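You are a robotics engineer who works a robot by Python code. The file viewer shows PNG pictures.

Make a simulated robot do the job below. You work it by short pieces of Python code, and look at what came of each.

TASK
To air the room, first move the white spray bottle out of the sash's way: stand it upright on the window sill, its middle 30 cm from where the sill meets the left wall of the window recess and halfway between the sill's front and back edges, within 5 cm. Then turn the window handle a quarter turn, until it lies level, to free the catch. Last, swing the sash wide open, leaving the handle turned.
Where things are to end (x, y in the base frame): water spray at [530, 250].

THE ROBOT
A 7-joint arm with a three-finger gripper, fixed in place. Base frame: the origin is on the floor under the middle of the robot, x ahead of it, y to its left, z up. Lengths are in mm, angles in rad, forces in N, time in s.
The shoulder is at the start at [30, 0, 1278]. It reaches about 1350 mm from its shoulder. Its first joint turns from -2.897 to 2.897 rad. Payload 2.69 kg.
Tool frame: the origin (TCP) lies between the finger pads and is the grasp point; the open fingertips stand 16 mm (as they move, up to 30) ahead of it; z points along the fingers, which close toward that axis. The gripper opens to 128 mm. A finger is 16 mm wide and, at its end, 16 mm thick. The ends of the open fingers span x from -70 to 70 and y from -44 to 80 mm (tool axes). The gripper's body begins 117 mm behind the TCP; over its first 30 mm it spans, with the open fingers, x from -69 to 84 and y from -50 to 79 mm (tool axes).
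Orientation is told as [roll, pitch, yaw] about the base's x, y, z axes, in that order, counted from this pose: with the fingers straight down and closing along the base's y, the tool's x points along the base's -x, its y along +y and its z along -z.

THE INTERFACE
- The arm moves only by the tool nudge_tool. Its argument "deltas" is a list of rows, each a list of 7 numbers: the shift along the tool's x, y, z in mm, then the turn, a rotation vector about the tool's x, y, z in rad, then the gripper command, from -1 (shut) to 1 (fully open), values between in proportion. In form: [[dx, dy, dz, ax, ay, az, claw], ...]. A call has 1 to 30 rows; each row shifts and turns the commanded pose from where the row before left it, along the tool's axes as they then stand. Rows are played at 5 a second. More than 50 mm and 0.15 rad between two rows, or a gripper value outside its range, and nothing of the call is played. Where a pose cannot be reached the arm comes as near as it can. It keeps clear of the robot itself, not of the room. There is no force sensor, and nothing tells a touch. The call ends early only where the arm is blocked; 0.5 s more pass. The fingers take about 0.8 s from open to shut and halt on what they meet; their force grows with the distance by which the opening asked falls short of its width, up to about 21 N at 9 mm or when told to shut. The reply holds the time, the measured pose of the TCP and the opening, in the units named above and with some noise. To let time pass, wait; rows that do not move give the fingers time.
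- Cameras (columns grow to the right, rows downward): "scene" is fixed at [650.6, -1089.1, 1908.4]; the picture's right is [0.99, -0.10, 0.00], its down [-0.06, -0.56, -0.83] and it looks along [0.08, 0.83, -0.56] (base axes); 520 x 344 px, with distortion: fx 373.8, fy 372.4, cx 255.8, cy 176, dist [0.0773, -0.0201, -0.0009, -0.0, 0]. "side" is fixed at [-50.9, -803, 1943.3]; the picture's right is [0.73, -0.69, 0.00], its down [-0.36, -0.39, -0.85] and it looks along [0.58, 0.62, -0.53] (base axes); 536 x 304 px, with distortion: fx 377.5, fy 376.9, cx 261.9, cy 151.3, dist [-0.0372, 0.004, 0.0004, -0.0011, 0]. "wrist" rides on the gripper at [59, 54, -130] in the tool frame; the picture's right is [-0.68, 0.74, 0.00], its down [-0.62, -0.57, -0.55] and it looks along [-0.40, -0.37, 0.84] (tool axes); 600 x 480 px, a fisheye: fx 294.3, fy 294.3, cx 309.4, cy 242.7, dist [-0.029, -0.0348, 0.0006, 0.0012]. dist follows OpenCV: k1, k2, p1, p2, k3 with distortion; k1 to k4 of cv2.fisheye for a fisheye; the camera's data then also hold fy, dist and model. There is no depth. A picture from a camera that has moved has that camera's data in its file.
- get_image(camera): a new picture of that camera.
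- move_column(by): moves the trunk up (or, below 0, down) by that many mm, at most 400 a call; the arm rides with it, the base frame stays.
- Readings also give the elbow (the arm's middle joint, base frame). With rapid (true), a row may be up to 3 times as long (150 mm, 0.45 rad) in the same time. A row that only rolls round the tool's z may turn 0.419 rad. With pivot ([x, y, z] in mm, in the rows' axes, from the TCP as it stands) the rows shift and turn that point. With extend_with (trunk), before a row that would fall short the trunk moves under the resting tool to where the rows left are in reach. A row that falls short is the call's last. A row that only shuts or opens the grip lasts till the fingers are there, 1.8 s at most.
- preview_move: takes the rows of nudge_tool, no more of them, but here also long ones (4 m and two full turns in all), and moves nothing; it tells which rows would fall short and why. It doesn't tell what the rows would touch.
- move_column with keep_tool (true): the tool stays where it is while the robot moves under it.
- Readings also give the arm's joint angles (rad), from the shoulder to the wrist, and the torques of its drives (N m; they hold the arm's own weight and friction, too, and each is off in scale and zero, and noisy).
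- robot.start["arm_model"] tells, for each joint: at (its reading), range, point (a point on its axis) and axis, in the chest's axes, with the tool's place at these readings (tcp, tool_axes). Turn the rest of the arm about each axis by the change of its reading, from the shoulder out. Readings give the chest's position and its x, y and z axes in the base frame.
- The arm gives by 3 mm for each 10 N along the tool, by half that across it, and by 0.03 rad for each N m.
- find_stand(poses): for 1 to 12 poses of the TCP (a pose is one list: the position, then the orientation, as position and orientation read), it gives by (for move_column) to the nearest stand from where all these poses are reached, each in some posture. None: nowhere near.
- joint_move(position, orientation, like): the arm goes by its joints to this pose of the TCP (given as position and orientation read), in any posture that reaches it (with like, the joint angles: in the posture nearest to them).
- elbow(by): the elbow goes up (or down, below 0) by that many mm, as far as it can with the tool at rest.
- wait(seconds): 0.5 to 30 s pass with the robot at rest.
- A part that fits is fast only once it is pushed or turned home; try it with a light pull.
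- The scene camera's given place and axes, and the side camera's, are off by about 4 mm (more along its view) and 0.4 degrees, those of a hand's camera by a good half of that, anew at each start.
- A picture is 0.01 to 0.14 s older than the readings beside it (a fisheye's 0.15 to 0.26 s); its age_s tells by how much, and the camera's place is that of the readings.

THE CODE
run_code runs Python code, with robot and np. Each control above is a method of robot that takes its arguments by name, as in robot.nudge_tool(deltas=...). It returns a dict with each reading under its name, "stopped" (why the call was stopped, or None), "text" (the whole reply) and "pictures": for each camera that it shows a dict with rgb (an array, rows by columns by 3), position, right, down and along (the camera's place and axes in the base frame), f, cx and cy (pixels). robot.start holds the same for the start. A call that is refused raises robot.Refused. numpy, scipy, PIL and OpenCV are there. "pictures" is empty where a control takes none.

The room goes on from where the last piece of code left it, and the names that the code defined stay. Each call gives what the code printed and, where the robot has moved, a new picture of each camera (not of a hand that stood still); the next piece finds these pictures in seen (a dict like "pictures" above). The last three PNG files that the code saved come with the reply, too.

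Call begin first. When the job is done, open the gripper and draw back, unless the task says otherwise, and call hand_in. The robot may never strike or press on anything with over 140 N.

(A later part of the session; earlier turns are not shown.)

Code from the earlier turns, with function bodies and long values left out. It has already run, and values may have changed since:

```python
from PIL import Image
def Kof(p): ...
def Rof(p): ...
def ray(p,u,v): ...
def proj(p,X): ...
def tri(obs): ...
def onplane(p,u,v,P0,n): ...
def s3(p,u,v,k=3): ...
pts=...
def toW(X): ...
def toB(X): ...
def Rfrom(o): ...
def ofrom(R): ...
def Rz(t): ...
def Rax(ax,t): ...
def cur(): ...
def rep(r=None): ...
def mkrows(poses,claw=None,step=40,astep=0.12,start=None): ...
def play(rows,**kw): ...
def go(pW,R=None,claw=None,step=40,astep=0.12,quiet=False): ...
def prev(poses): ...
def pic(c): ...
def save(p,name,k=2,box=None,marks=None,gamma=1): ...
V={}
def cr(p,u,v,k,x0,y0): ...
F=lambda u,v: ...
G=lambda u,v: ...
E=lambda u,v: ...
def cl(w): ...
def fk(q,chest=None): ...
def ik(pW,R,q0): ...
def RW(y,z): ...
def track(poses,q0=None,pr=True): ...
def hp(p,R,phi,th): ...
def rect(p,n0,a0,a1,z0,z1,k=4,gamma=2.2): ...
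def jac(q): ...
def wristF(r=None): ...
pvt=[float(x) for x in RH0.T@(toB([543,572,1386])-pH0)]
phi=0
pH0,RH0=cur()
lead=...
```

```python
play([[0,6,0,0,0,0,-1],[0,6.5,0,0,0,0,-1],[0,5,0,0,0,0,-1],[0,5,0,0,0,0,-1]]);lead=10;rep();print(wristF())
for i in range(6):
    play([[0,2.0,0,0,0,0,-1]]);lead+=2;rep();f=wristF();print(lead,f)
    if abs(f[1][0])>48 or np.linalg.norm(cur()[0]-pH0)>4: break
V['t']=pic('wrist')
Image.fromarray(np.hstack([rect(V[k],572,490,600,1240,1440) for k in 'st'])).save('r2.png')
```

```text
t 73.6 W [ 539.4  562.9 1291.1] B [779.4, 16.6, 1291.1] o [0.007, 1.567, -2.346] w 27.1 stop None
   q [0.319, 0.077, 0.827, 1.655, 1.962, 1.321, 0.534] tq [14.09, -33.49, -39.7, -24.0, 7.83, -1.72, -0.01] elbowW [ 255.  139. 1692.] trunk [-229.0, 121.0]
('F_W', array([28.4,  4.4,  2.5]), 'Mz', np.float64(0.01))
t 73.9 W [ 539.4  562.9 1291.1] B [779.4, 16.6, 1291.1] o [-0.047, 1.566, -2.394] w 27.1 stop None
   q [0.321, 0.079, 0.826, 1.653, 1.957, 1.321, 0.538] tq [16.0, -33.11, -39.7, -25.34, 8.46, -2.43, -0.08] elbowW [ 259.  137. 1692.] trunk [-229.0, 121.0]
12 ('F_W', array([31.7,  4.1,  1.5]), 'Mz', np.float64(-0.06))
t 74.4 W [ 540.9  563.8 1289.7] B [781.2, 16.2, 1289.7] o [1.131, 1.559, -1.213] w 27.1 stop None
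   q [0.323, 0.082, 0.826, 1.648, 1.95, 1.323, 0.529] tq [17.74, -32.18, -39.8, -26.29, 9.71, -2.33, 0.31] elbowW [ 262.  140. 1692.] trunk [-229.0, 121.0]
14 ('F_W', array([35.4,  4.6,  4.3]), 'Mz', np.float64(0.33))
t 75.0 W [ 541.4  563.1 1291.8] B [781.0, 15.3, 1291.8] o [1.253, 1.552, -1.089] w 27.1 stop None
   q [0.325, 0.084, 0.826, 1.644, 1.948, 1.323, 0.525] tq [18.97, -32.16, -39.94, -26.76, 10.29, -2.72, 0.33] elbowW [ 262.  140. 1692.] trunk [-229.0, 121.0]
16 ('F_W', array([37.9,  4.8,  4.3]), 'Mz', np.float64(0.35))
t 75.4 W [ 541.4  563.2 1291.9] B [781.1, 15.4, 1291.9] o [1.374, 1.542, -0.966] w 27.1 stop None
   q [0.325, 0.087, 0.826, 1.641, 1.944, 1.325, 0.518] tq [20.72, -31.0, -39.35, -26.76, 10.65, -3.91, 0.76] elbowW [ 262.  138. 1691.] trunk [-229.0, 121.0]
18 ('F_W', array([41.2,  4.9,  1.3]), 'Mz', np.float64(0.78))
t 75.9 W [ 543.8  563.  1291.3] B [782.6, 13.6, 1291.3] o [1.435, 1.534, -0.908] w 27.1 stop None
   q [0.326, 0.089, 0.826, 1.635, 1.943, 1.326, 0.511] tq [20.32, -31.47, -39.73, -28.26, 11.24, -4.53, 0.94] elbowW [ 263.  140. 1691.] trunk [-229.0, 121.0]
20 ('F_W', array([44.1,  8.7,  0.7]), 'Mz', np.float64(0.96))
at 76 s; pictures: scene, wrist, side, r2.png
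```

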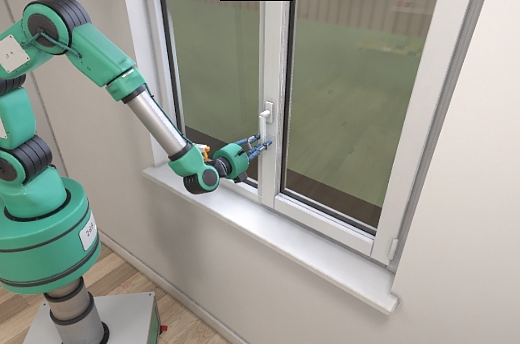

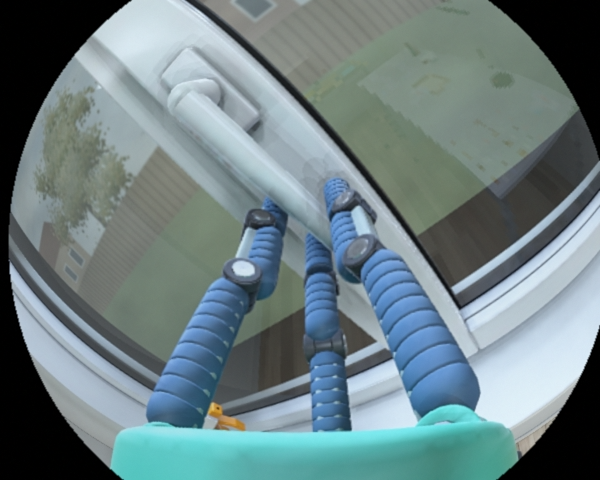

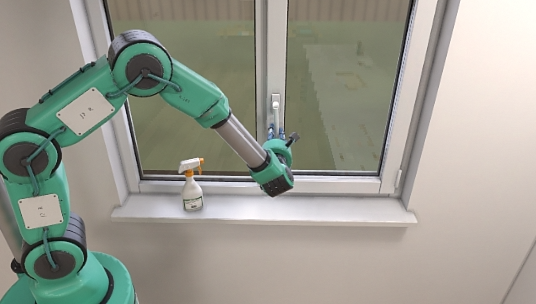

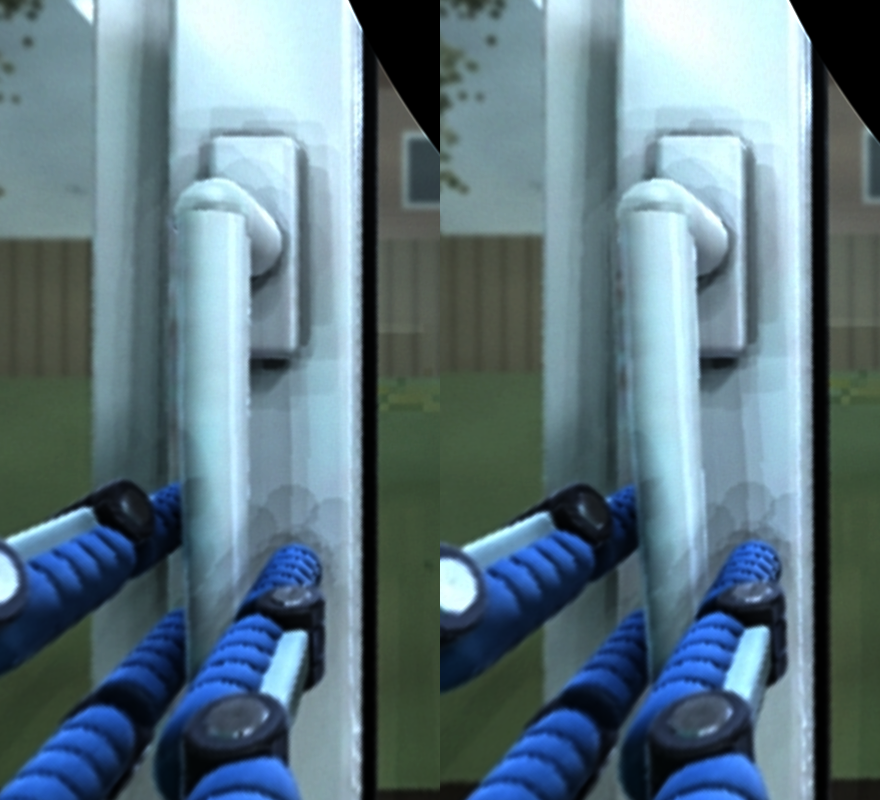

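```python
play([[0,-4,0,0,0,-0.06,-1]]);phi=0.06
pvt=[95.6,-6.0,9.4]
def lev():
    p,R=cur();x=toW(R[:,0]);d=toW(p+R@np.array([0,4,0]))-np.array([543.5,572,1386])
    return round(np.degrees(np.arctan2(-x[0],x[2])),1),round(np.degrees(np.arctan2(d[0],-d[2])),1),round(np.hypot(d[0],d[2]),1)
def turn(n,st=0.04,m=2):
    global phi
    for i in range(n):
        r=play([[0,0,0,0,0,-st,-1]]*m,pivot=pvt);phi+=st*m;f=wristF()
        print(round(np.degrees(phi),1),lev(),toW(r['position']).round(1),r['width'],f)
        if np.linalg.norm(f[1])>58 or r['stopped'] or r['width']>31 or r['width']<22: print('halt');break
turn(6)
V['t']=pic('wrist')
Image.fromarray(rect(V['t'],572,490,700,1240,1440)).save('r2.png')
```

```text
8.0 (np.float64(7.7), np.float64(6.8), np.float64(95.1)) [ 550.8  564.1 1291. ] 26.6 ('F_W', array([29.2,  3.4,  4. ]), 'Mz', np.float64(-0.22))
12.6 (np.float64(12.1), np.float64(12.0), np.float64(94.1)) [ 559.1  562.6 1293.1] 26.6 ('F_W', array([29.5,  3.6,  4.2]), 'Mz', np.float64(0.02))
17.2 (np.float64(16.8), np.float64(16.8), np.float64(95.6)) [ 567.4  562.6 1293.3] 26.6 ('F_W', array([29.4,  1.5,  5.6]), 'Mz', np.float64(-0.09))
21.8 (np.float64(21.2), np.float64(21.2), np.float64(94.9)) [ 574.1  562.6 1296.1] 26.6 ('F_W', array([28.5,  0.7, 11.1]), 'Mz', np.float64(-0.19))
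26.4 (np.float64(25.7), np.float64(25.8), np.float64(94.5)) [ 581.   562.2 1299.2] 26.6 ('F_W', array([26. ,  1.8, 13. ]), 'Mz', np.float64(-0.36))
30.9 (np.float64(30.3), np.float64(30.5), np.float64(95.0)) [ 588.3  563.1 1302.2] 26.6 ('F_W', array([24. ,  0.2, 17. ]), 'Mz', np.float64(-0.33))
at 81 s; pictures: scene, wrist, side, r2.png
```

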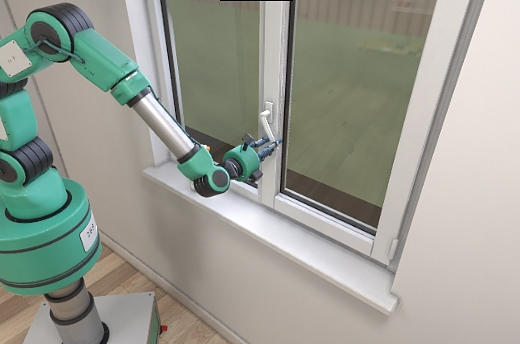

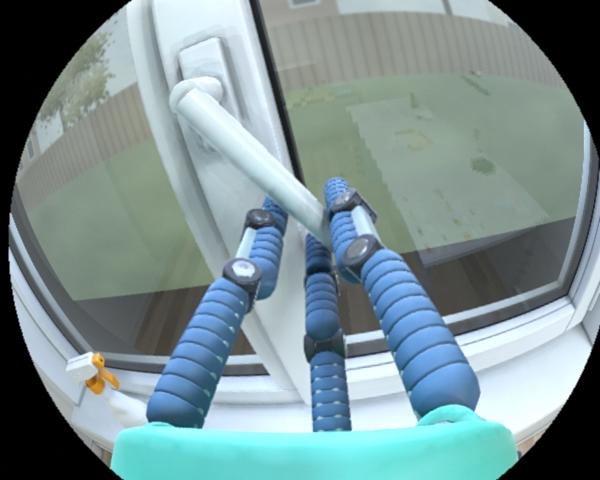

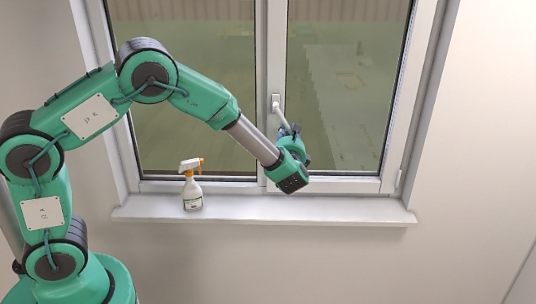

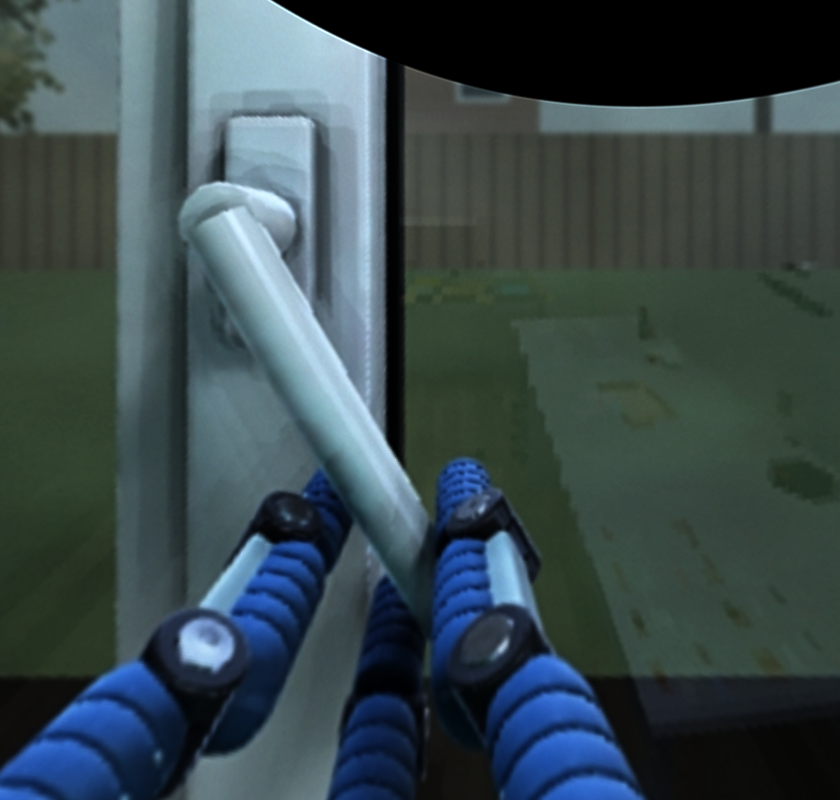

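```python
turn(12)
V['t']=pic('wrist')
Image.fromarray(rect(V['t'],572,490,700,1300,1440)).save('r2.png')
```

```text
35.5 (np.float64(34.5), np.float64(34.1), np.float64(95.3)) [ 593.6  563.2 1304.8] 26.6 ('F_W', array([21.1,  1.5, 17.9]), 'Mz', np.float64(-0.18))
40.1 (np.float64(38.9), np.float64(38.3), np.float64(94.7)) [ 599.1  563.2 1309.2] 26.6 ('F_W', array([20.3, -0.3, 16.8]), 'Mz', np.float64(-0.41))
44.7 (np.float64(43.5), np.float64(43.8), np.float64(95.5)) [ 606.6  564.2 1314.3] 26.6 ('F_W', array([17.8, -0.6, 18.7]), 'Mz', np.float64(-0.24))
49.3 (np.float64(48.4), np.float64(48.5), np.float64(96.4)) [ 613.   563.4 1319.1] 26.6 ('F_W', array([16.3,  1. , 22.7]), 'Mz', np.float64(-0.36))
53.9 (np.float64(52.4), np.float64(52.0), np.float64(96.4)) [ 617.1  563.5 1323.5] 26.9 ('F_W', array([12.1, -0.7, 25.2]), 'Mz', np.float64(-0.35))
58.4 (np.float64(57.6), np.float64(57.6), np.float64(96.1)) [ 622.5  561.7 1331.2] 26.8 ('F_W', array([11.2, -1.2, 27.2]), 'Mz', np.float64(-0.21))
63.0 (np.float64(61.8), np.float64(62.4), np.float64(96.3)) [ 626.9  563.6 1337.8] 27.1 ('F_W', array([ 8.6, -2.8, 27.6]), 'Mz', np.float64(-0.37))
67.6 (np.float64(66.5), np.float64(66.2), np.float64(96.2)) [ 630.   564.2 1343.5] 27.1 ('F_W', array([ 8.6, -3.3, 27.6]), 'Mz', np.float64(-0.31))
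72.2 (np.float64(71.6), np.float64(72.4), np.float64(96.9)) [ 634.6  563.8 1352.9] 26.9 ('F_W', array([ 2.4, -1.5, 34.9]), 'Mz', np.float64(0.41))
76.8 (np.float64(78.8), np.float64(80.1), np.float64(97.0)) [ 638.3  562.9 1365.4] 27.1 ('F_W', array([ 3. ,  1.6, 37.7]), 'Mz', np.float64(1.21))
81.4 (np.float64(82.5), np.float64(83.7), np.float64(96.9)) [ 639.3  563.4 1371.4] 27.1 ('F_W', array([-2.6,  1.4, 41.2]), 'Mz', np.float64(0.67))
85.9 (np.float64(87.3), np.float64(88.9), np.float64(95.8)) [ 639.1  564.7 1380.1] 27.1 ('F_W', array([-2.3,  0.1, 40.8]), 'Mz', np.float64(0.71))
at 90 s; pictures: scene, wrist, side, r2.png
```

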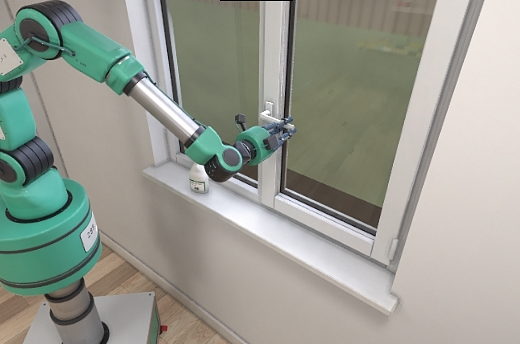

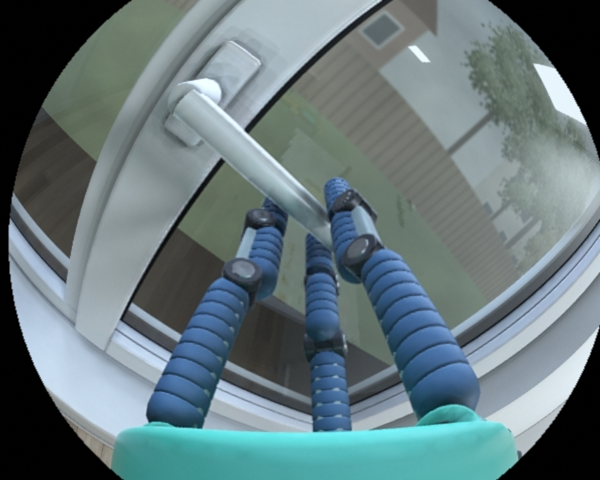

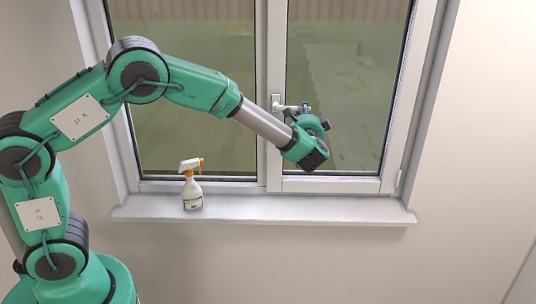

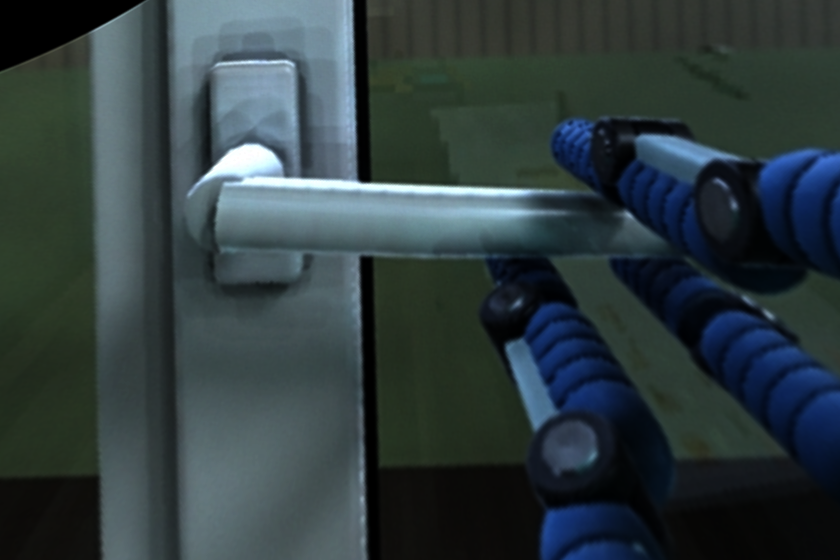

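```python
turn(2,0.02,1)
play([[0,-4,0,0,0,-0.025,-1]]);rep();print(wristF(),lev())
play([[0,-4,0,0,0,0,-1]]);rep();print(wristF(),lev())
V['t']=pic('wrist')
Image.fromarray(rect(V['t'],572,490,700,1300,1440)).save('r2.png')
```

```text
87.1 (np.float64(88.1), np.float64(88.4), np.float64(96.2)) [ 639.5  563.  1379.3] 27.1 ('F_W', array([-5. , -0. , 40.7]), 'Mz', np.float64(0.62))
88.2 (np.float64(89.4), np.float64(90.2), np.float64(97.0)) [ 640.4  563.6 1382.3] 27.1 ('F_W', array([-6.5, -1. , 39.9]), 'Mz', np.float64(0.91))
t 92.0 W [ 640.4  563.7 1382.3] B [851.4, -54.2, 1382.3] o [1.566, 0.003, -0.784] w 26.8 stop None
   q [0.386, 0.028, 0.901, 1.351, 1.836, 1.267, -0.747] tq [-0.6, -55.48, -54.69, -30.24, 6.34, 8.24, 0.03] elbowW [ 256.  120. 1684.] trunk [-225.0, 125.0]
('F_W', array([-5.1, -1.9, 30.6]), 'Mz', np.float64(0.05)) (np.float64(89.8), np.float64(90.2), np.float64(96.9))
t 92.6 W [ 640.4  563.7 1382.3] B [851.4, -54.2, 1382.3] o [1.569, 0.002, -0.786] w 26.8 stop None
   q [0.386, 0.028, 0.902, 1.349, 1.84, 1.269, -0.75] tq [-0.84, -49.0, -48.79, -26.44, 4.23, 6.65, 0.08] elbowW [ 255.  119. 1680.] trunk [-225.0, 125.0]
('F_W', array([-6.4, -2.6, 21. ]), 'Mz', np.float64(0.1)) (np.float64(89.9), np.float64(90.2), np.float64(96.9))
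at 93 s; pictures: scene, wrist, side, r2.png
```

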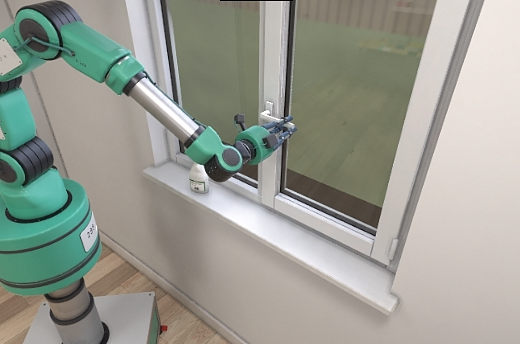

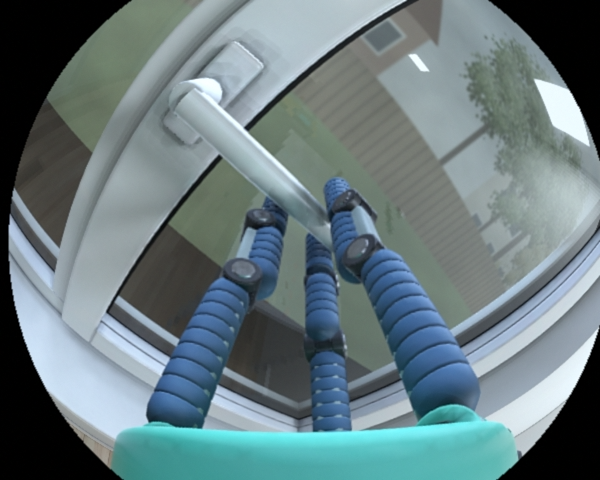

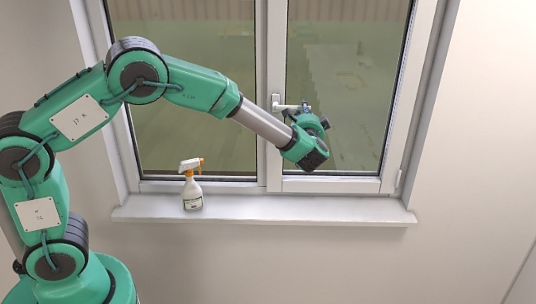

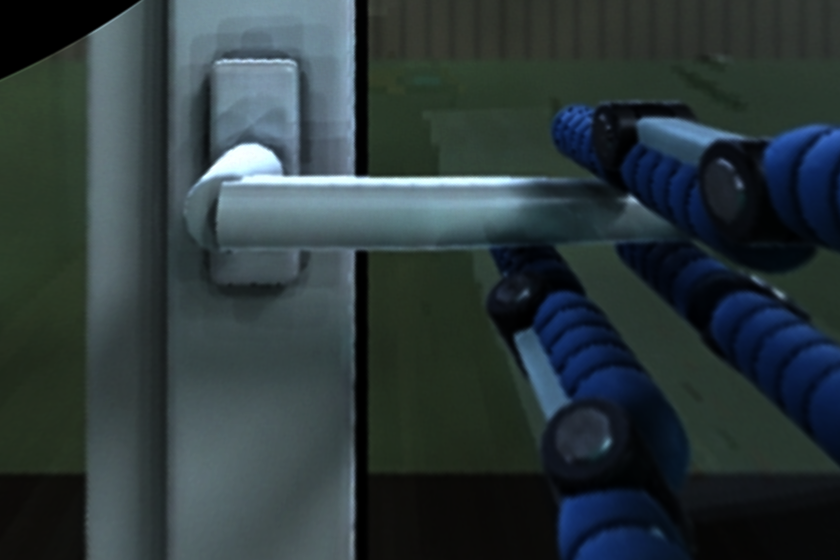

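```python
play([[-2,-8,0,0,0,0,-1]]);rep();print(wristF(),lev())
for nm,o in {'top':[('e',337,662),('f',450,562),('g',849,528),('d',596,768)],'bot':[('e',368,583),('f',471,494),('g',818,470),('d',596,701)]}.items():
    X,e=tri([s3(V[k],u,v,2) for k,u,v in o]);print(nm,toW(X),e)
    X,e=tri([s3(V[k],u,v,2) for k,u,v in o]+[s3(*x) for x in pts['hinge_'+nm]]);print(nm,toW(X),e)
```

```text
t 93.0 W [ 640.4  563.7 1382.1] B [851.4, -54.2, 1382.1] o [1.574, -0.001, -0.786] w 26.8 stop None
   q [0.386, 0.035, 0.902, 1.346, 1.843, 1.274, -0.754] tq [4.04, -34.55, -34.6, -17.15, 1.97, 0.84, -0.08] elbowW [ 260.  122. 1680.] trunk [-225.0, 125.0]
('F_W', array([ 3.1, -2.2,  0.6]), 'Mz', np.float64(-0.06)) (np.float64(90.1), np.float64(90.1), np.float64(96.9))
top [1025.857  605.759 1113.743] [1.5, 2.2, 1.3, 2.8]
top [1026.776  605.732 1113.703] [2.3, 1.9, 0.8, 3.0, 2.9, 4.9]
bot [1025.689  603.207 1039.276] [0.7, 1.2, 0.4, 1.2]
bot [1031.111  605.854 1030.808] [5.1, 3.2, 1.3, 2.4, 2.1, 9.4]
at 93 s; pictures: scene, wrist, side
```

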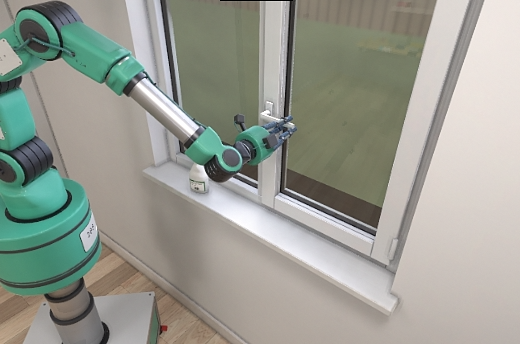

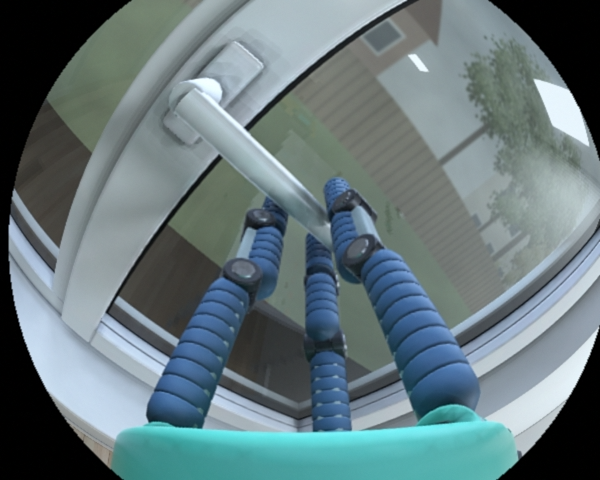

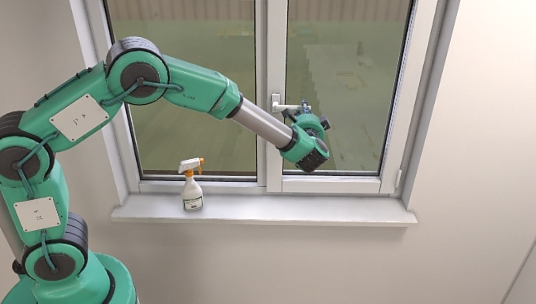

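```python
hinge=np.array([1026,605,0.])
pS0,RS0=cur();hv=toB(hinge)-pS0;hv[2]=0;pvh=[float(x) for x in RS0.T@hv];up=RS0.T@np.array([0,0,1.]);print(pvh,up)
up=np.array([0,1.,0]);pvh[1]=0.
th=0
def sashang():
    d0=toW(pS0)-hinge;d=toW(cur()[0])-hinge
    return round(float(np.degrees(np.arctan2(d0[0]*d[1]-d0[1]*d[0],d0[0]*d[0]+d0[1]*d[1]))),1),round(float(np.hypot(*d[:2])-np.hypot(*d0[:2])),1)
def pull(n,st,m=1,lim=40):
    global th
    for i in range(n):
        r=play([[0,0,0,0,st,0,-1]]*m,pivot=pvh);th+=st*m;f=wristF()
        print(round(np.degrees(th),1),sashang(),toW(r['position']).round(1),r['width'],f,r['joint torques'][1:4],r['joint angles'][5])
        if np.linalg.norm(f[1])>lim or r['stopped'] or r['width']>30 or r['width']<24: print('halt');break
pull(6,0.008)
```

```text
[-385.61898378188044, -0.5186544375181827, 41.52511278009458] [-0.001  1.     0.003]
0.5 (0.8, -0.8) [ 641.8  558.5 1381.5] 26.8 ('F_W', array([-0.8, -0.6, -3. ]), 'Mz', np.float64(0.02)) [-31.44, -31.46, -14.86] 1.292
0.9 (0.9, 0.1) [ 641.   557.6 1382.8] 26.8 ('F_W', array([-2. , -1.5, -2. ]), 'Mz', np.float64(-0.09)) [-31.51, -31.31, -14.31] 1.293
1.4 (1.9, -1.1) [ 643.   551.3 1382.1] 26.8 ('F_W', array([-0.6,  1.9, -3.1]), 'Mz', np.float64(0.04)) [-33.12, -31.63, -14.89] 1.312
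1.8 (1.8, -1.2) [ 643.   551.7 1382.1] 26.8 ('F_W', array([-2.6, -2.9, -3.8]), 'Mz', np.float64(0.02)) [-31.76, -31.57, -13.54] 1.312
2.3 (2.4, -0.1) [ 642.5  547.5 1383.3] 26.8 ('F_W', array([-2.4, -0.4, -2.5]), 'Mz', np.float64(0.07)) [-32.65, -31.34, -14.63] 1.326
2.8 (3.1, -0.7) [ 643.9  542.9 1381.7] 26.8 ('F_W', array([-1. ,  1.1, -2.8]), 'Mz', np.float64(0.01)) [-32.26, -31.92, -14.85] 1.34
at 96 s; pictures: scene, wrist, side
```

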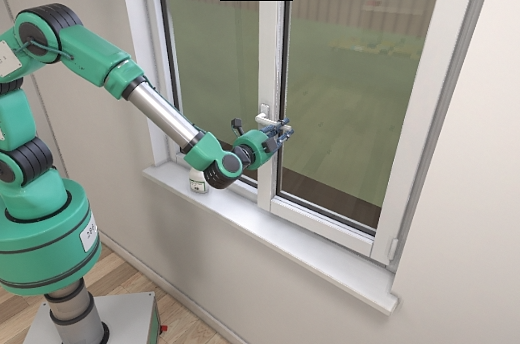

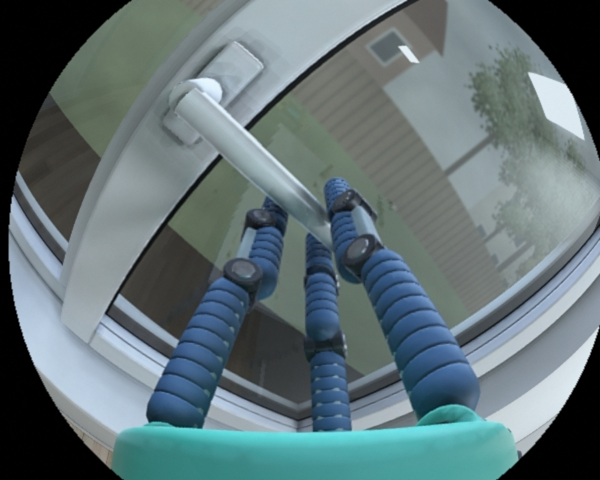

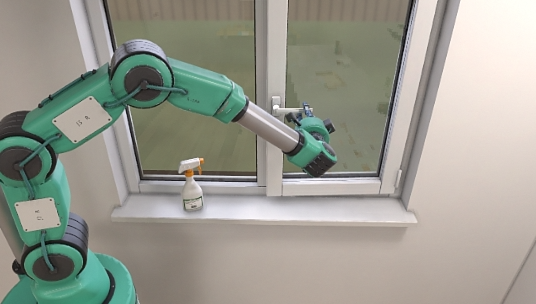

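```python
print(robot.preview_move(deltas=[[0,0,0,0,0.03,0,-1]]*20,pivot=pvh)['text'])
pull(5,0.024,4,lim=25);rep()
```

```text
would fall short: row 20 (row 20: joint 6 at its end (1 is at the shoulder); short by 7.0 mm and 0.017 rad; the last pose is in reach with the trunk moved by 50.0 mm; with extend_with the robot looks for a place from which the rows are in reach)
8.3 (8.3, -1.6) [ 652.   508.8 1381.4] 26.8 ('F_W', array([-5.6, -2.4, -4.8]), 'Mz', np.float64(0.01)) [-33.1, -30.63, -13.37] 1.45
13.8 (14.4, -1.1) [ 663.8  469.4 1381.9] 26.8 ('F_W', array([-7.6, -2.5, -5.4]), 'Mz', np.float64(-0.07)) [-34.51, -29.94, -12.65] 1.576
19.3 (19.7, -3.4) [ 679.9  437.6 1382.7] 26.8 ('F_W', array([-6.3,  0.8, -8.5]), 'Mz', np.float64(0.0)) [-35.42, -28.78, -11.26] 1.688
24.8 (24.8, -3.9) [ 696.6  407.6 1382.4] 26.8 ('F_W', array([-10.9,  -6.6, -11.1]), 'Mz', np.float64(-0.13)) [-35.69, -27.23, -10.9] 1.791
30.3 (30.3, -3.2) [ 716.3  376.9 1383.7] 26.8 ('F_W', array([-10.4,  -8.3,  -9.1]), 'Mz', np.float64(-0.22)) [-40.45, -28.09, -10.96] 1.906
t 102.3 W [ 716.3  376.9 1383.7] B [773.0, -240.0, 1383.7] o [1.576, 0.001, -0.26] w 26.8 stop None
   q [0.651, 0.422, 0.714, 0.972, 1.367, 1.906, -0.572] tq [3.1, -40.45, -28.09, -10.96, -2.41, 2.78, -0.24] elbowW [ 401.   73. 1605.] trunk [-225.0, 125.0]
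at 102 s; pictures: scene, wrist, side
```

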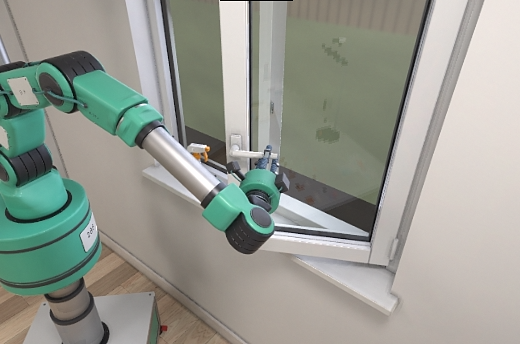

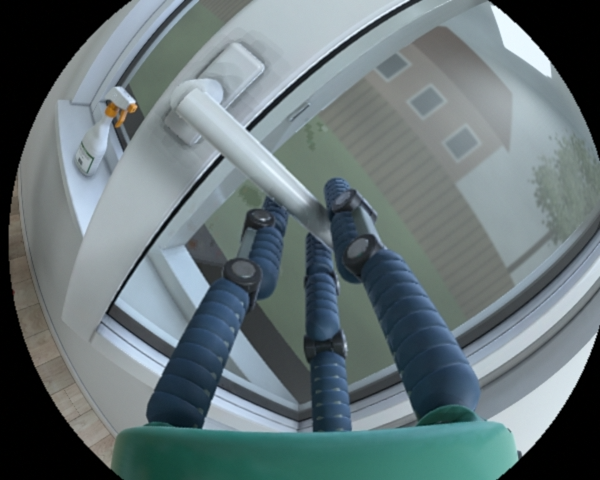

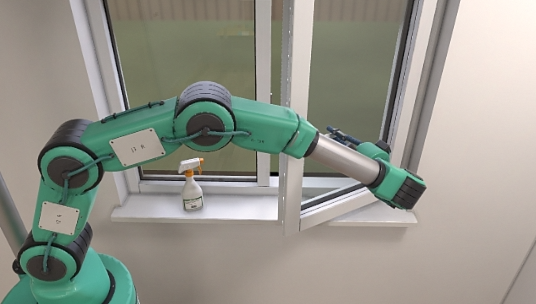

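```python
play([[-3,3,0,0,0,0,-1]]);print(wristF())
play([[0,0,0,0,0,0,cl(w)] for w in (20,28,38,50,60)]);rep()
play([[0,-2,-15,0,0,0,cl(60)]]+[[0,0,-20,0,-0.03,0,cl(60)]]*3);rep()
V['v']=pic('wrist')
def Rpush(az,pit,roll=0):
    az,pit=np.radians(az),np.radians(pit)
    return RW([0,0,1],[np.cos(az)*np.cos(pit),np.sin(az)*np.cos(pit),-np.sin(pit)])@Rz(np.radians(roll))
def sashpt(r,off,thd,z): 
    return hinge+Rz(np.radians(thd))@np.array([-r,off,0])+[0,0,z]
plan=[([720,240,1383],Rpush(90,0)),([660,170,1350],Rpush(30,30)),([470,230,1300],Rpush(0,40)),([450,420,1300],Rpush(0,35)),([540,440,1300],Rpush(-10,30))]+[(sashpt(480,100,t,1300),Rpush(-10,30)) for t in (40,55,70,90)]
track(plan)
```

```text
('F_W', array([-1.3, -2.1, -3.7]), 'Mz', np.float64(0.13))
t 104.3 W [ 717.4  374.9 1377.3] B [772.4, -242.2, 1377.3] o [1.577, 0.006, -0.255] w 60.4 stop None
   q [0.653, 0.433, 0.712, 0.969, 1.363, 1.913, -0.574] tq [1.54, -45.22, -35.87, -17.11, 1.61, 1.14, 0.02] elbowW [ 402.   72. 1601.] trunk [-225.0, 125.0]
t 105.5 W [ 753.5  310.8 1375. ] B [752.6, -313.0, 1375.0] o [1.579, 0.005, -0.341] w 60.4 stop None
   q [0.744, 0.457, 0.696, 0.953, 1.363, 1.916, -0.567] tq [1.91, -45.74, -36.52, -16.58, 1.52, 1.26, 0.06] elbowW [ 412.   36. 1593.] trunk [-225.0, 125.0]
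[ 720.  240. 1383.] [ 0.87  0.12  0.83  1.32  1.51  1.64 -0.7 ] 0.0 elb [ 302.   -3. 1674.] wr [ 720.  -40. 1383.]
[ 660.  170. 1350.] [ 0.72 -0.48  0.81  1.91  1.79  0.4  -0.48] 0.0 elb [  23.   21. 1768.] wr [ 450.   49. 1490.]
[ 470.  230. 1300.] [ 0.06 -0.89  1.01  2.03  1.99 -0.59  0.02] 0.0 elb [ -82.  -70. 1719.] wr [ 256.  230. 1480.]
[ 450.  420. 1300.] [-0.32 -0.65  1.14  1.69  1.91 -0.89  0.35] 0.0 elb [  23.   26. 1718.] wr [ 221.  420. 1461.]
[ 540.  440. 1300.] [-0.24 -0.43  1.16  1.47  1.84 -0.99  0.45] 0.0 elb [  74.  108. 1703.] wr [ 301.  482. 1440.]
[ 594.  373. 1300.] [-0.08 -0.49  1.18  1.52  1.76 -0.87  0.42] 0.0 elb [  73.   82. 1705.] wr [ 355.  415. 1440.]
[ 669.  269. 1300.] [ 0.17 -0.54  1.2   1.54  1.64 -0.67  0.38] 0.0 elb [  73.   58. 1704.] wr [ 430.  311. 1440.]
[ 768.  188. 1300.] [ 0.4  -0.43  1.2   1.42  1.55 -0.48  0.33] 0.0 elb [ 120.   62. 1695.] wr [ 529.  230. 1440.]
[ 926.  125. 1300.] [ 0.57 -0.09  1.05  1.17  1.56 -0.34  0.21] 0.0 elb [ 243.   70. 1672.] wr [ 687.  167. 1440.]
at 105 s; pictures: scene, wrist, side
```

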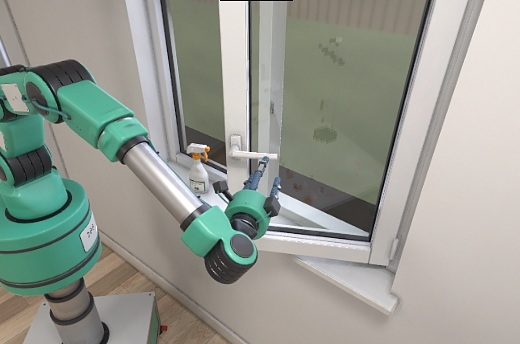

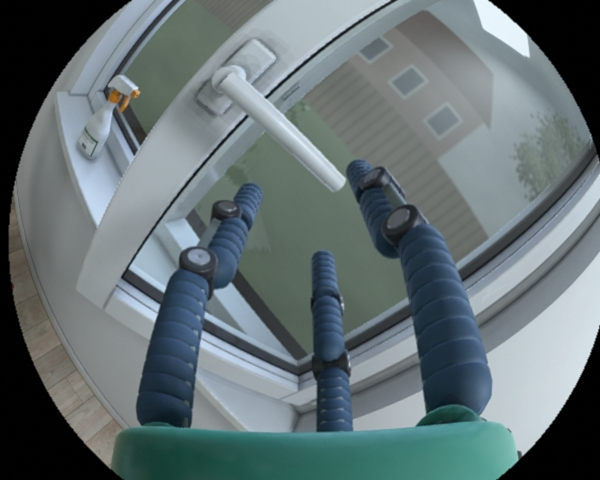

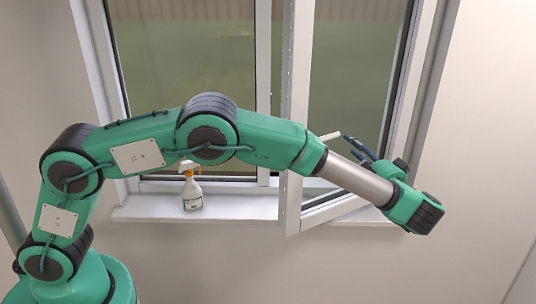

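```python
plan=[([720,240,1383],Rpush(90,10)),([600,180,1330],Rpush(60,70)),([430,240,1300],Rpush(10,75)),([400,410,1300],Rpush(0,60)),([470,430,1300],Rpush(-10,30)),([540,440,1300],Rpush(-10,30))]+[(sashpt(480,100,t,1300),Rpush(-10,30)) for t in (40,55,70,90)]
track(plan)
prev(plan[:5])
```

```text
[ 720.  240. 1383.] [ 0.87  0.07  0.81  1.31  1.38  1.53 -0.63] 0.0 elb [ 282.   -0. 1692.] wr [ 720.  -36. 1432.]
[ 600.  180. 1330.] [ 0.64 -0.3   0.67  1.66  0.35  0.91  0.48] 0.0 elb [  82.   30. 1781.] wr [ 552.   97. 1593.]
[ 430.  240. 1300.] [ 0.24 -0.57  0.69  1.96 -0.13  0.82  2.02] 0.0 elb [ -40.  -16. 1778.] wr [ 359.  228. 1570.]
[ 400.  410. 1300.] [-0.23 -0.51  0.84  1.78 -0.61  0.84  2.96] 0.0 elb [  19.   18. 1764.] wr [ 260.  410. 1542.]
[ 470.  430. 1300.] [-0.25 -0.92  1.66  1.15 -0.93  1.07  3.  ] 77.9 elb [  20.   20. 1618.] wr [ 273.  449. 1506.]
[ 540.  440. 1300.] [-0.17 -0.77  1.66  1.01 -0.96  1.01  3.  ] 65.2 elb [  50.   62. 1614.] wr [ 337.  467. 1497.]
[ 594.  373. 1300.] [-0.03 -0.83  1.66  1.09 -1.01  0.88  3.  ] 49.3 elb [  41.   43. 1616.] wr [ 381.  401. 1485.]
[ 669.  269. 1300.] [ 0.2  -0.86  1.66  1.16 -1.09  0.68  3.  ] 27.0 elb [  37.   32. 1617.] wr [ 443.  302. 1467.]
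[ 768.  188. 1300.] [ 0.4  -0.72  1.66  1.04 -1.18  0.51  3.  ] 8.3 elb [  84.   47. 1611.] wr [ 533.  228. 1449.]
[ 926.  125. 1300.] [ 0.57 -0.28  1.48  0.77 -1.16  0.37  2.91] 0.0 elb [ 213.   63. 1599.] wr [ 687.  167. 1440.]
would fall short: row 6 (row 6: joint 3, 7 at its end (1 is at the shoulder); short by 45.0 mm and 0.349 rad; another posture of the arm reaches the last pose; with extend_with the robot looks for a place from which the rows are in reach)
at 105 s; pictures: scene, wrist, side
```

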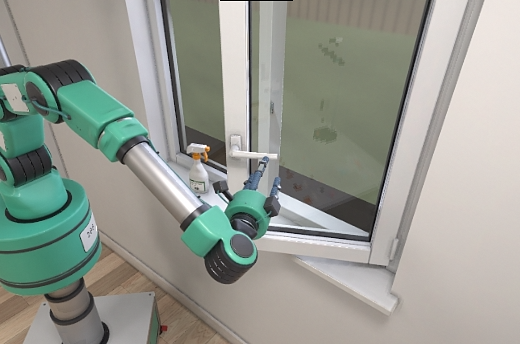

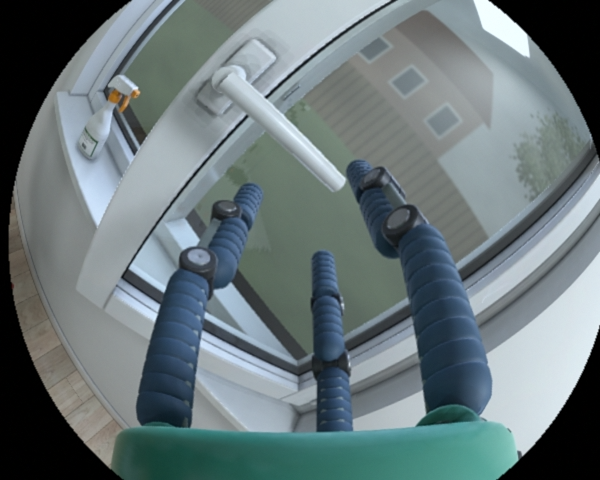

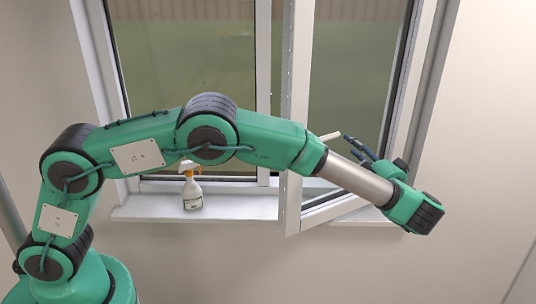

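```python
plan=[([720,240,1383],Rpush(90,10)),([600,180,1330],Rpush(60,70)),([430,240,1300],Rpush(10,75,-60)),([400,400,1300],Rpush(0,60,-90)),([460,420,1300],Rpush(-8,30,-90)),([540,440,1300],Rpush(-8,30,-90))]+[(sashpt(480,100,t,1300),Rpush(-8,30,-90)) for t in (40,55,70,90)]
track(plan)
r=prev(plan)
if 'every row' in r['text']:
    for p_,R_ in plan[:5]:
        r=go(p_,R_,claw=cl(60),step=30,astep=0.1)
        if r['stopped']: break
V['w']=pic('wrist');save(V['w'],'r1',2,gamma=1.3)
```

```text
[ 720.  240. 1383.] [ 0.87  0.07  0.81  1.31  1.38  1.53 -0.63] 0.0 elb [ 282.   -0. 1692.] wr [ 720.  -36. 1432.]
[ 600.  180. 1330.] [ 0.64 -0.3   0.67  1.66  0.35  0.91  0.48] 0.0 elb [  82.   30. 1781.] wr [ 552.   97. 1593.]
[ 430.  240. 1300.] [ 0.24 -0.58  0.7   1.95 -0.13  0.83  0.97] 0.0 elb [ -41.  -16. 1776.] wr [ 359.  227. 1570.]
[ 400.  400. 1300.] [-0.22 -0.51  0.8   1.82 -0.61  0.83  1.39] 0.0 elb [  16.   13. 1769.] wr [ 260.  400. 1542.]
[ 460.  420. 1300.] [-0.35 -0.51  1.08  1.68 -1.3   1.04  2.1 ] 0.0 elb [  43.   68. 1725.] wr [ 220.  454. 1440.]
[ 540.  440. 1300.] [-0.23 -0.39  1.07  1.55 -1.35  0.95  2.05] 0.0 elb [  75.  109. 1718.] wr [ 300.  474. 1440.]
[ 594.  373. 1300.] [-0.07 -0.45  1.09  1.6  -1.43  0.83  2.03] 0.0 elb [  75.   83. 1720.] wr [ 354.  407. 1440.]
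[ 669.  269. 1300.] [ 0.18 -0.49  1.12  1.61 -1.57  0.63  2.  ] 0.0 elb [  76.   59. 1718.] wr [ 429.  303. 1440.]
[ 768.  188. 1300.] [ 0.41 -0.4   1.13  1.48 -1.68  0.44  1.97] 0.0 elb [ 123.   62. 1707.] wr [ 528.  222. 1440.]
[ 926.  125. 1300.] [ 0.58 -0.07  0.99  1.23 -1.68  0.3   1.86] 0.0 elb [ 245.   68. 1682.] wr [ 686.  159. 1440.]
every row is in reach
t 107.5 W [ 719.9  238.4 1382.4] B [677.6, -340.5, 1382.4] o [1.391, -0.001, -0.79] w 60.4 stop None
   q [0.869, 0.059, 0.829, 1.302, 1.381, 1.529, -0.623] tq [1.04, -34.87, -33.62, -16.95, 1.5, 1.25, 0.04] elbowW [ 281.   -1. 1692.] trunk [-225.0, 125.0]
t 111.3 W [ 598.7  179.1 1330.9] B [550.0, -296.7, 1330.9] o [0.348, -0.003, -1.309] w 60.4 stop None
   q [0.642, -0.297, 0.656, 1.669, 0.342, 0.92, 0.483] tq [1.46, -20.16, -28.95, -18.23, 0.27, -0.52, 0.07] elbowW [  78.   32. 1778.] trunk [-225.0, 125.0]
t 113.1 W [ 430.8  240.1 1298.2] B [474.4, -134.9, 1298.2] o [0.135, -0.23, -1.153] w 60.4 stop None
   q [0.236, -0.559, 0.667, 1.967, -0.133, 0.824, 0.981] tq [0.44, -11.24, -25.5, -18.47, -0.62, -0.51, 0.11] elbowW [ -40.  -15. 1776.] trunk [-220.0, 130.0]
t 114.7 W [ 400.2  401.2 1302.1] B [566.7, 0.7, 1302.1] o [-0.003, -0.523, -0.787] w 60.4 stop None
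   q [-0.225, -0.468, 0.737, 1.852, -0.618, 0.829, 1.395] tq [1.38, -13.67, -26.32, -18.04, -1.06, -0.24, 0.02] elbowW [  19.   14. 1774.] trunk [-220.0, 130.0]
t 116.9 W [ 457.5  419.6 1299.9] B [620.2, -26.8, 1299.9] o [0.011, -1.048, -0.925] w 60.4 stop None
   q [-0.356, -0.466, 0.997, 1.742, -1.316, 1.025, 2.126] tq [0.68, -17.42, -29.49, -16.69, -1.69, 0.76, 0.05] elbowW [  42.   70. 1735.] trunk [-220.0, 130.0]
at 117 s; pictures: scene, wrist, side, r1.png
```

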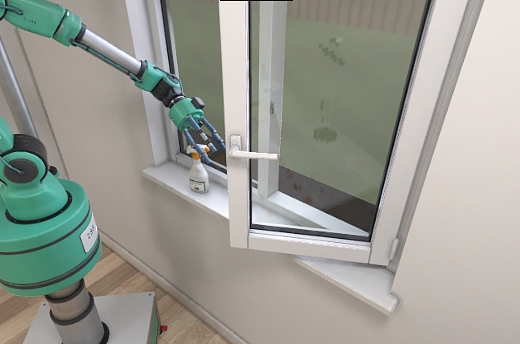

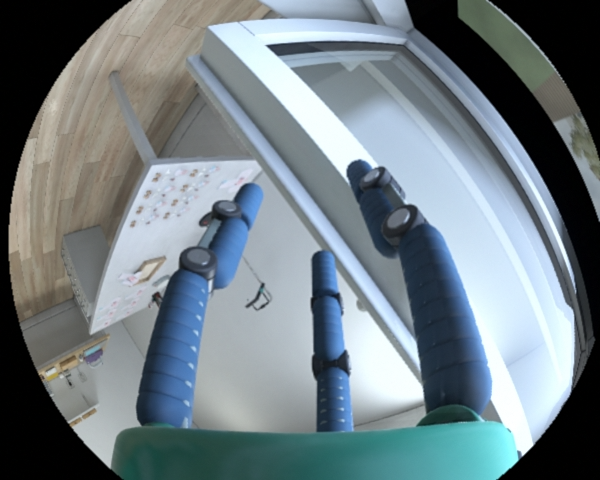

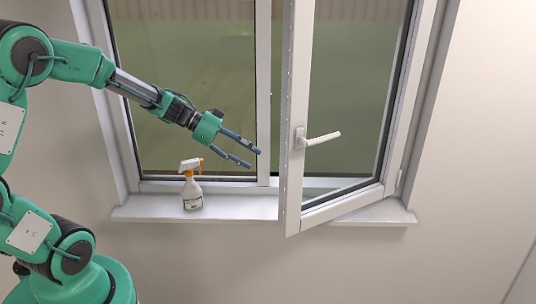

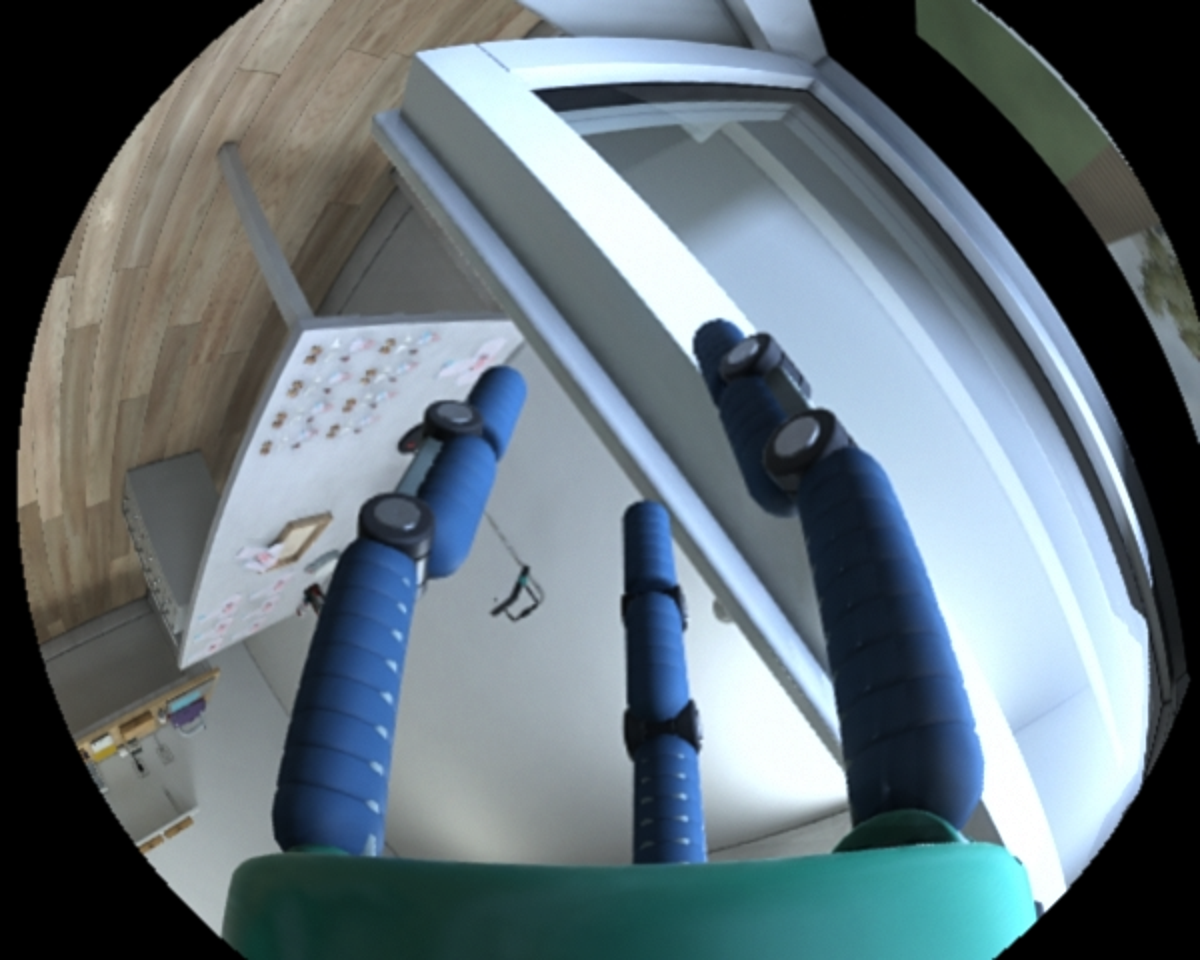

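```python
go([440,470,1270],Rpush(-8,30,-90),claw=cl(8))
play([[0,0,0,0,0,0,cl(8)]]*2);rep()
V['x']=pic('wrist');save(V['x'],'r1',2,gamma=1.3)
def toS(XW,thd): return Rz(-np.radians(thd))@(np.array(XW)-hinge)
for nm,(u,v) in {'outerCorner':(417,53),'stileInner':(476,44),'lip':(374,116)}.items():
    for z in (1000,1012):
        X=toW(onplane(*s3(V['w'],u,v,2),[0,0,z],[0,0,1]));print(nm,X,toS(X,30.3))
```

```text
t 117.9 W [ 439.6  471.4 1267.9] B [644.2, 22.5, 1267.9] o [-0.001, -1.043, -0.931] w 8.1 stop None
   q [-0.431, -0.353, 1.021, 1.642, -1.283, 1.08, 2.182] tq [1.99, -22.15, -30.84, -15.76, -1.67, 1.05, -0.07] elbowW [  58.  125. 1723.] trunk [-220.0, 130.0]
t 118.5 W [ 439.7  470.9 1268. ] B [643.9, 22.0, 1268.0] o [0.001, -1.043, -0.931] w 8.1 stop None
   q [-0.429, -0.353, 1.021, 1.642, -1.283, 1.079, 2.182] tq [1.32, -20.52, -30.97, -16.69, -1.49, 1.02, 0.02] elbowW [  63.  124. 1718.] trunk [-220.0, 130.0]
outerCorner [ 569.303  420.498 1000.   ] [-487.397   71.118 1000.   ]
outerCorner [ 559.984  423.19  1012.   ] [-494.084   78.144 1012.   ]
stileInner [ 607.757  443.293 1000.   ] [-442.695   71.399 1000.   ]
stileInner [ 596.971  445.116 1012.   ] [-451.087   78.413 1012.   ]
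lip [ 574.11   366.364 1000.   ] [-510.558   21.954 1000.   ]
lip [ 564.608  371.12  1012.   ] [-516.363   30.854 1012.   ]
at 118 s; pictures: scene, wrist, side, r1.png
```

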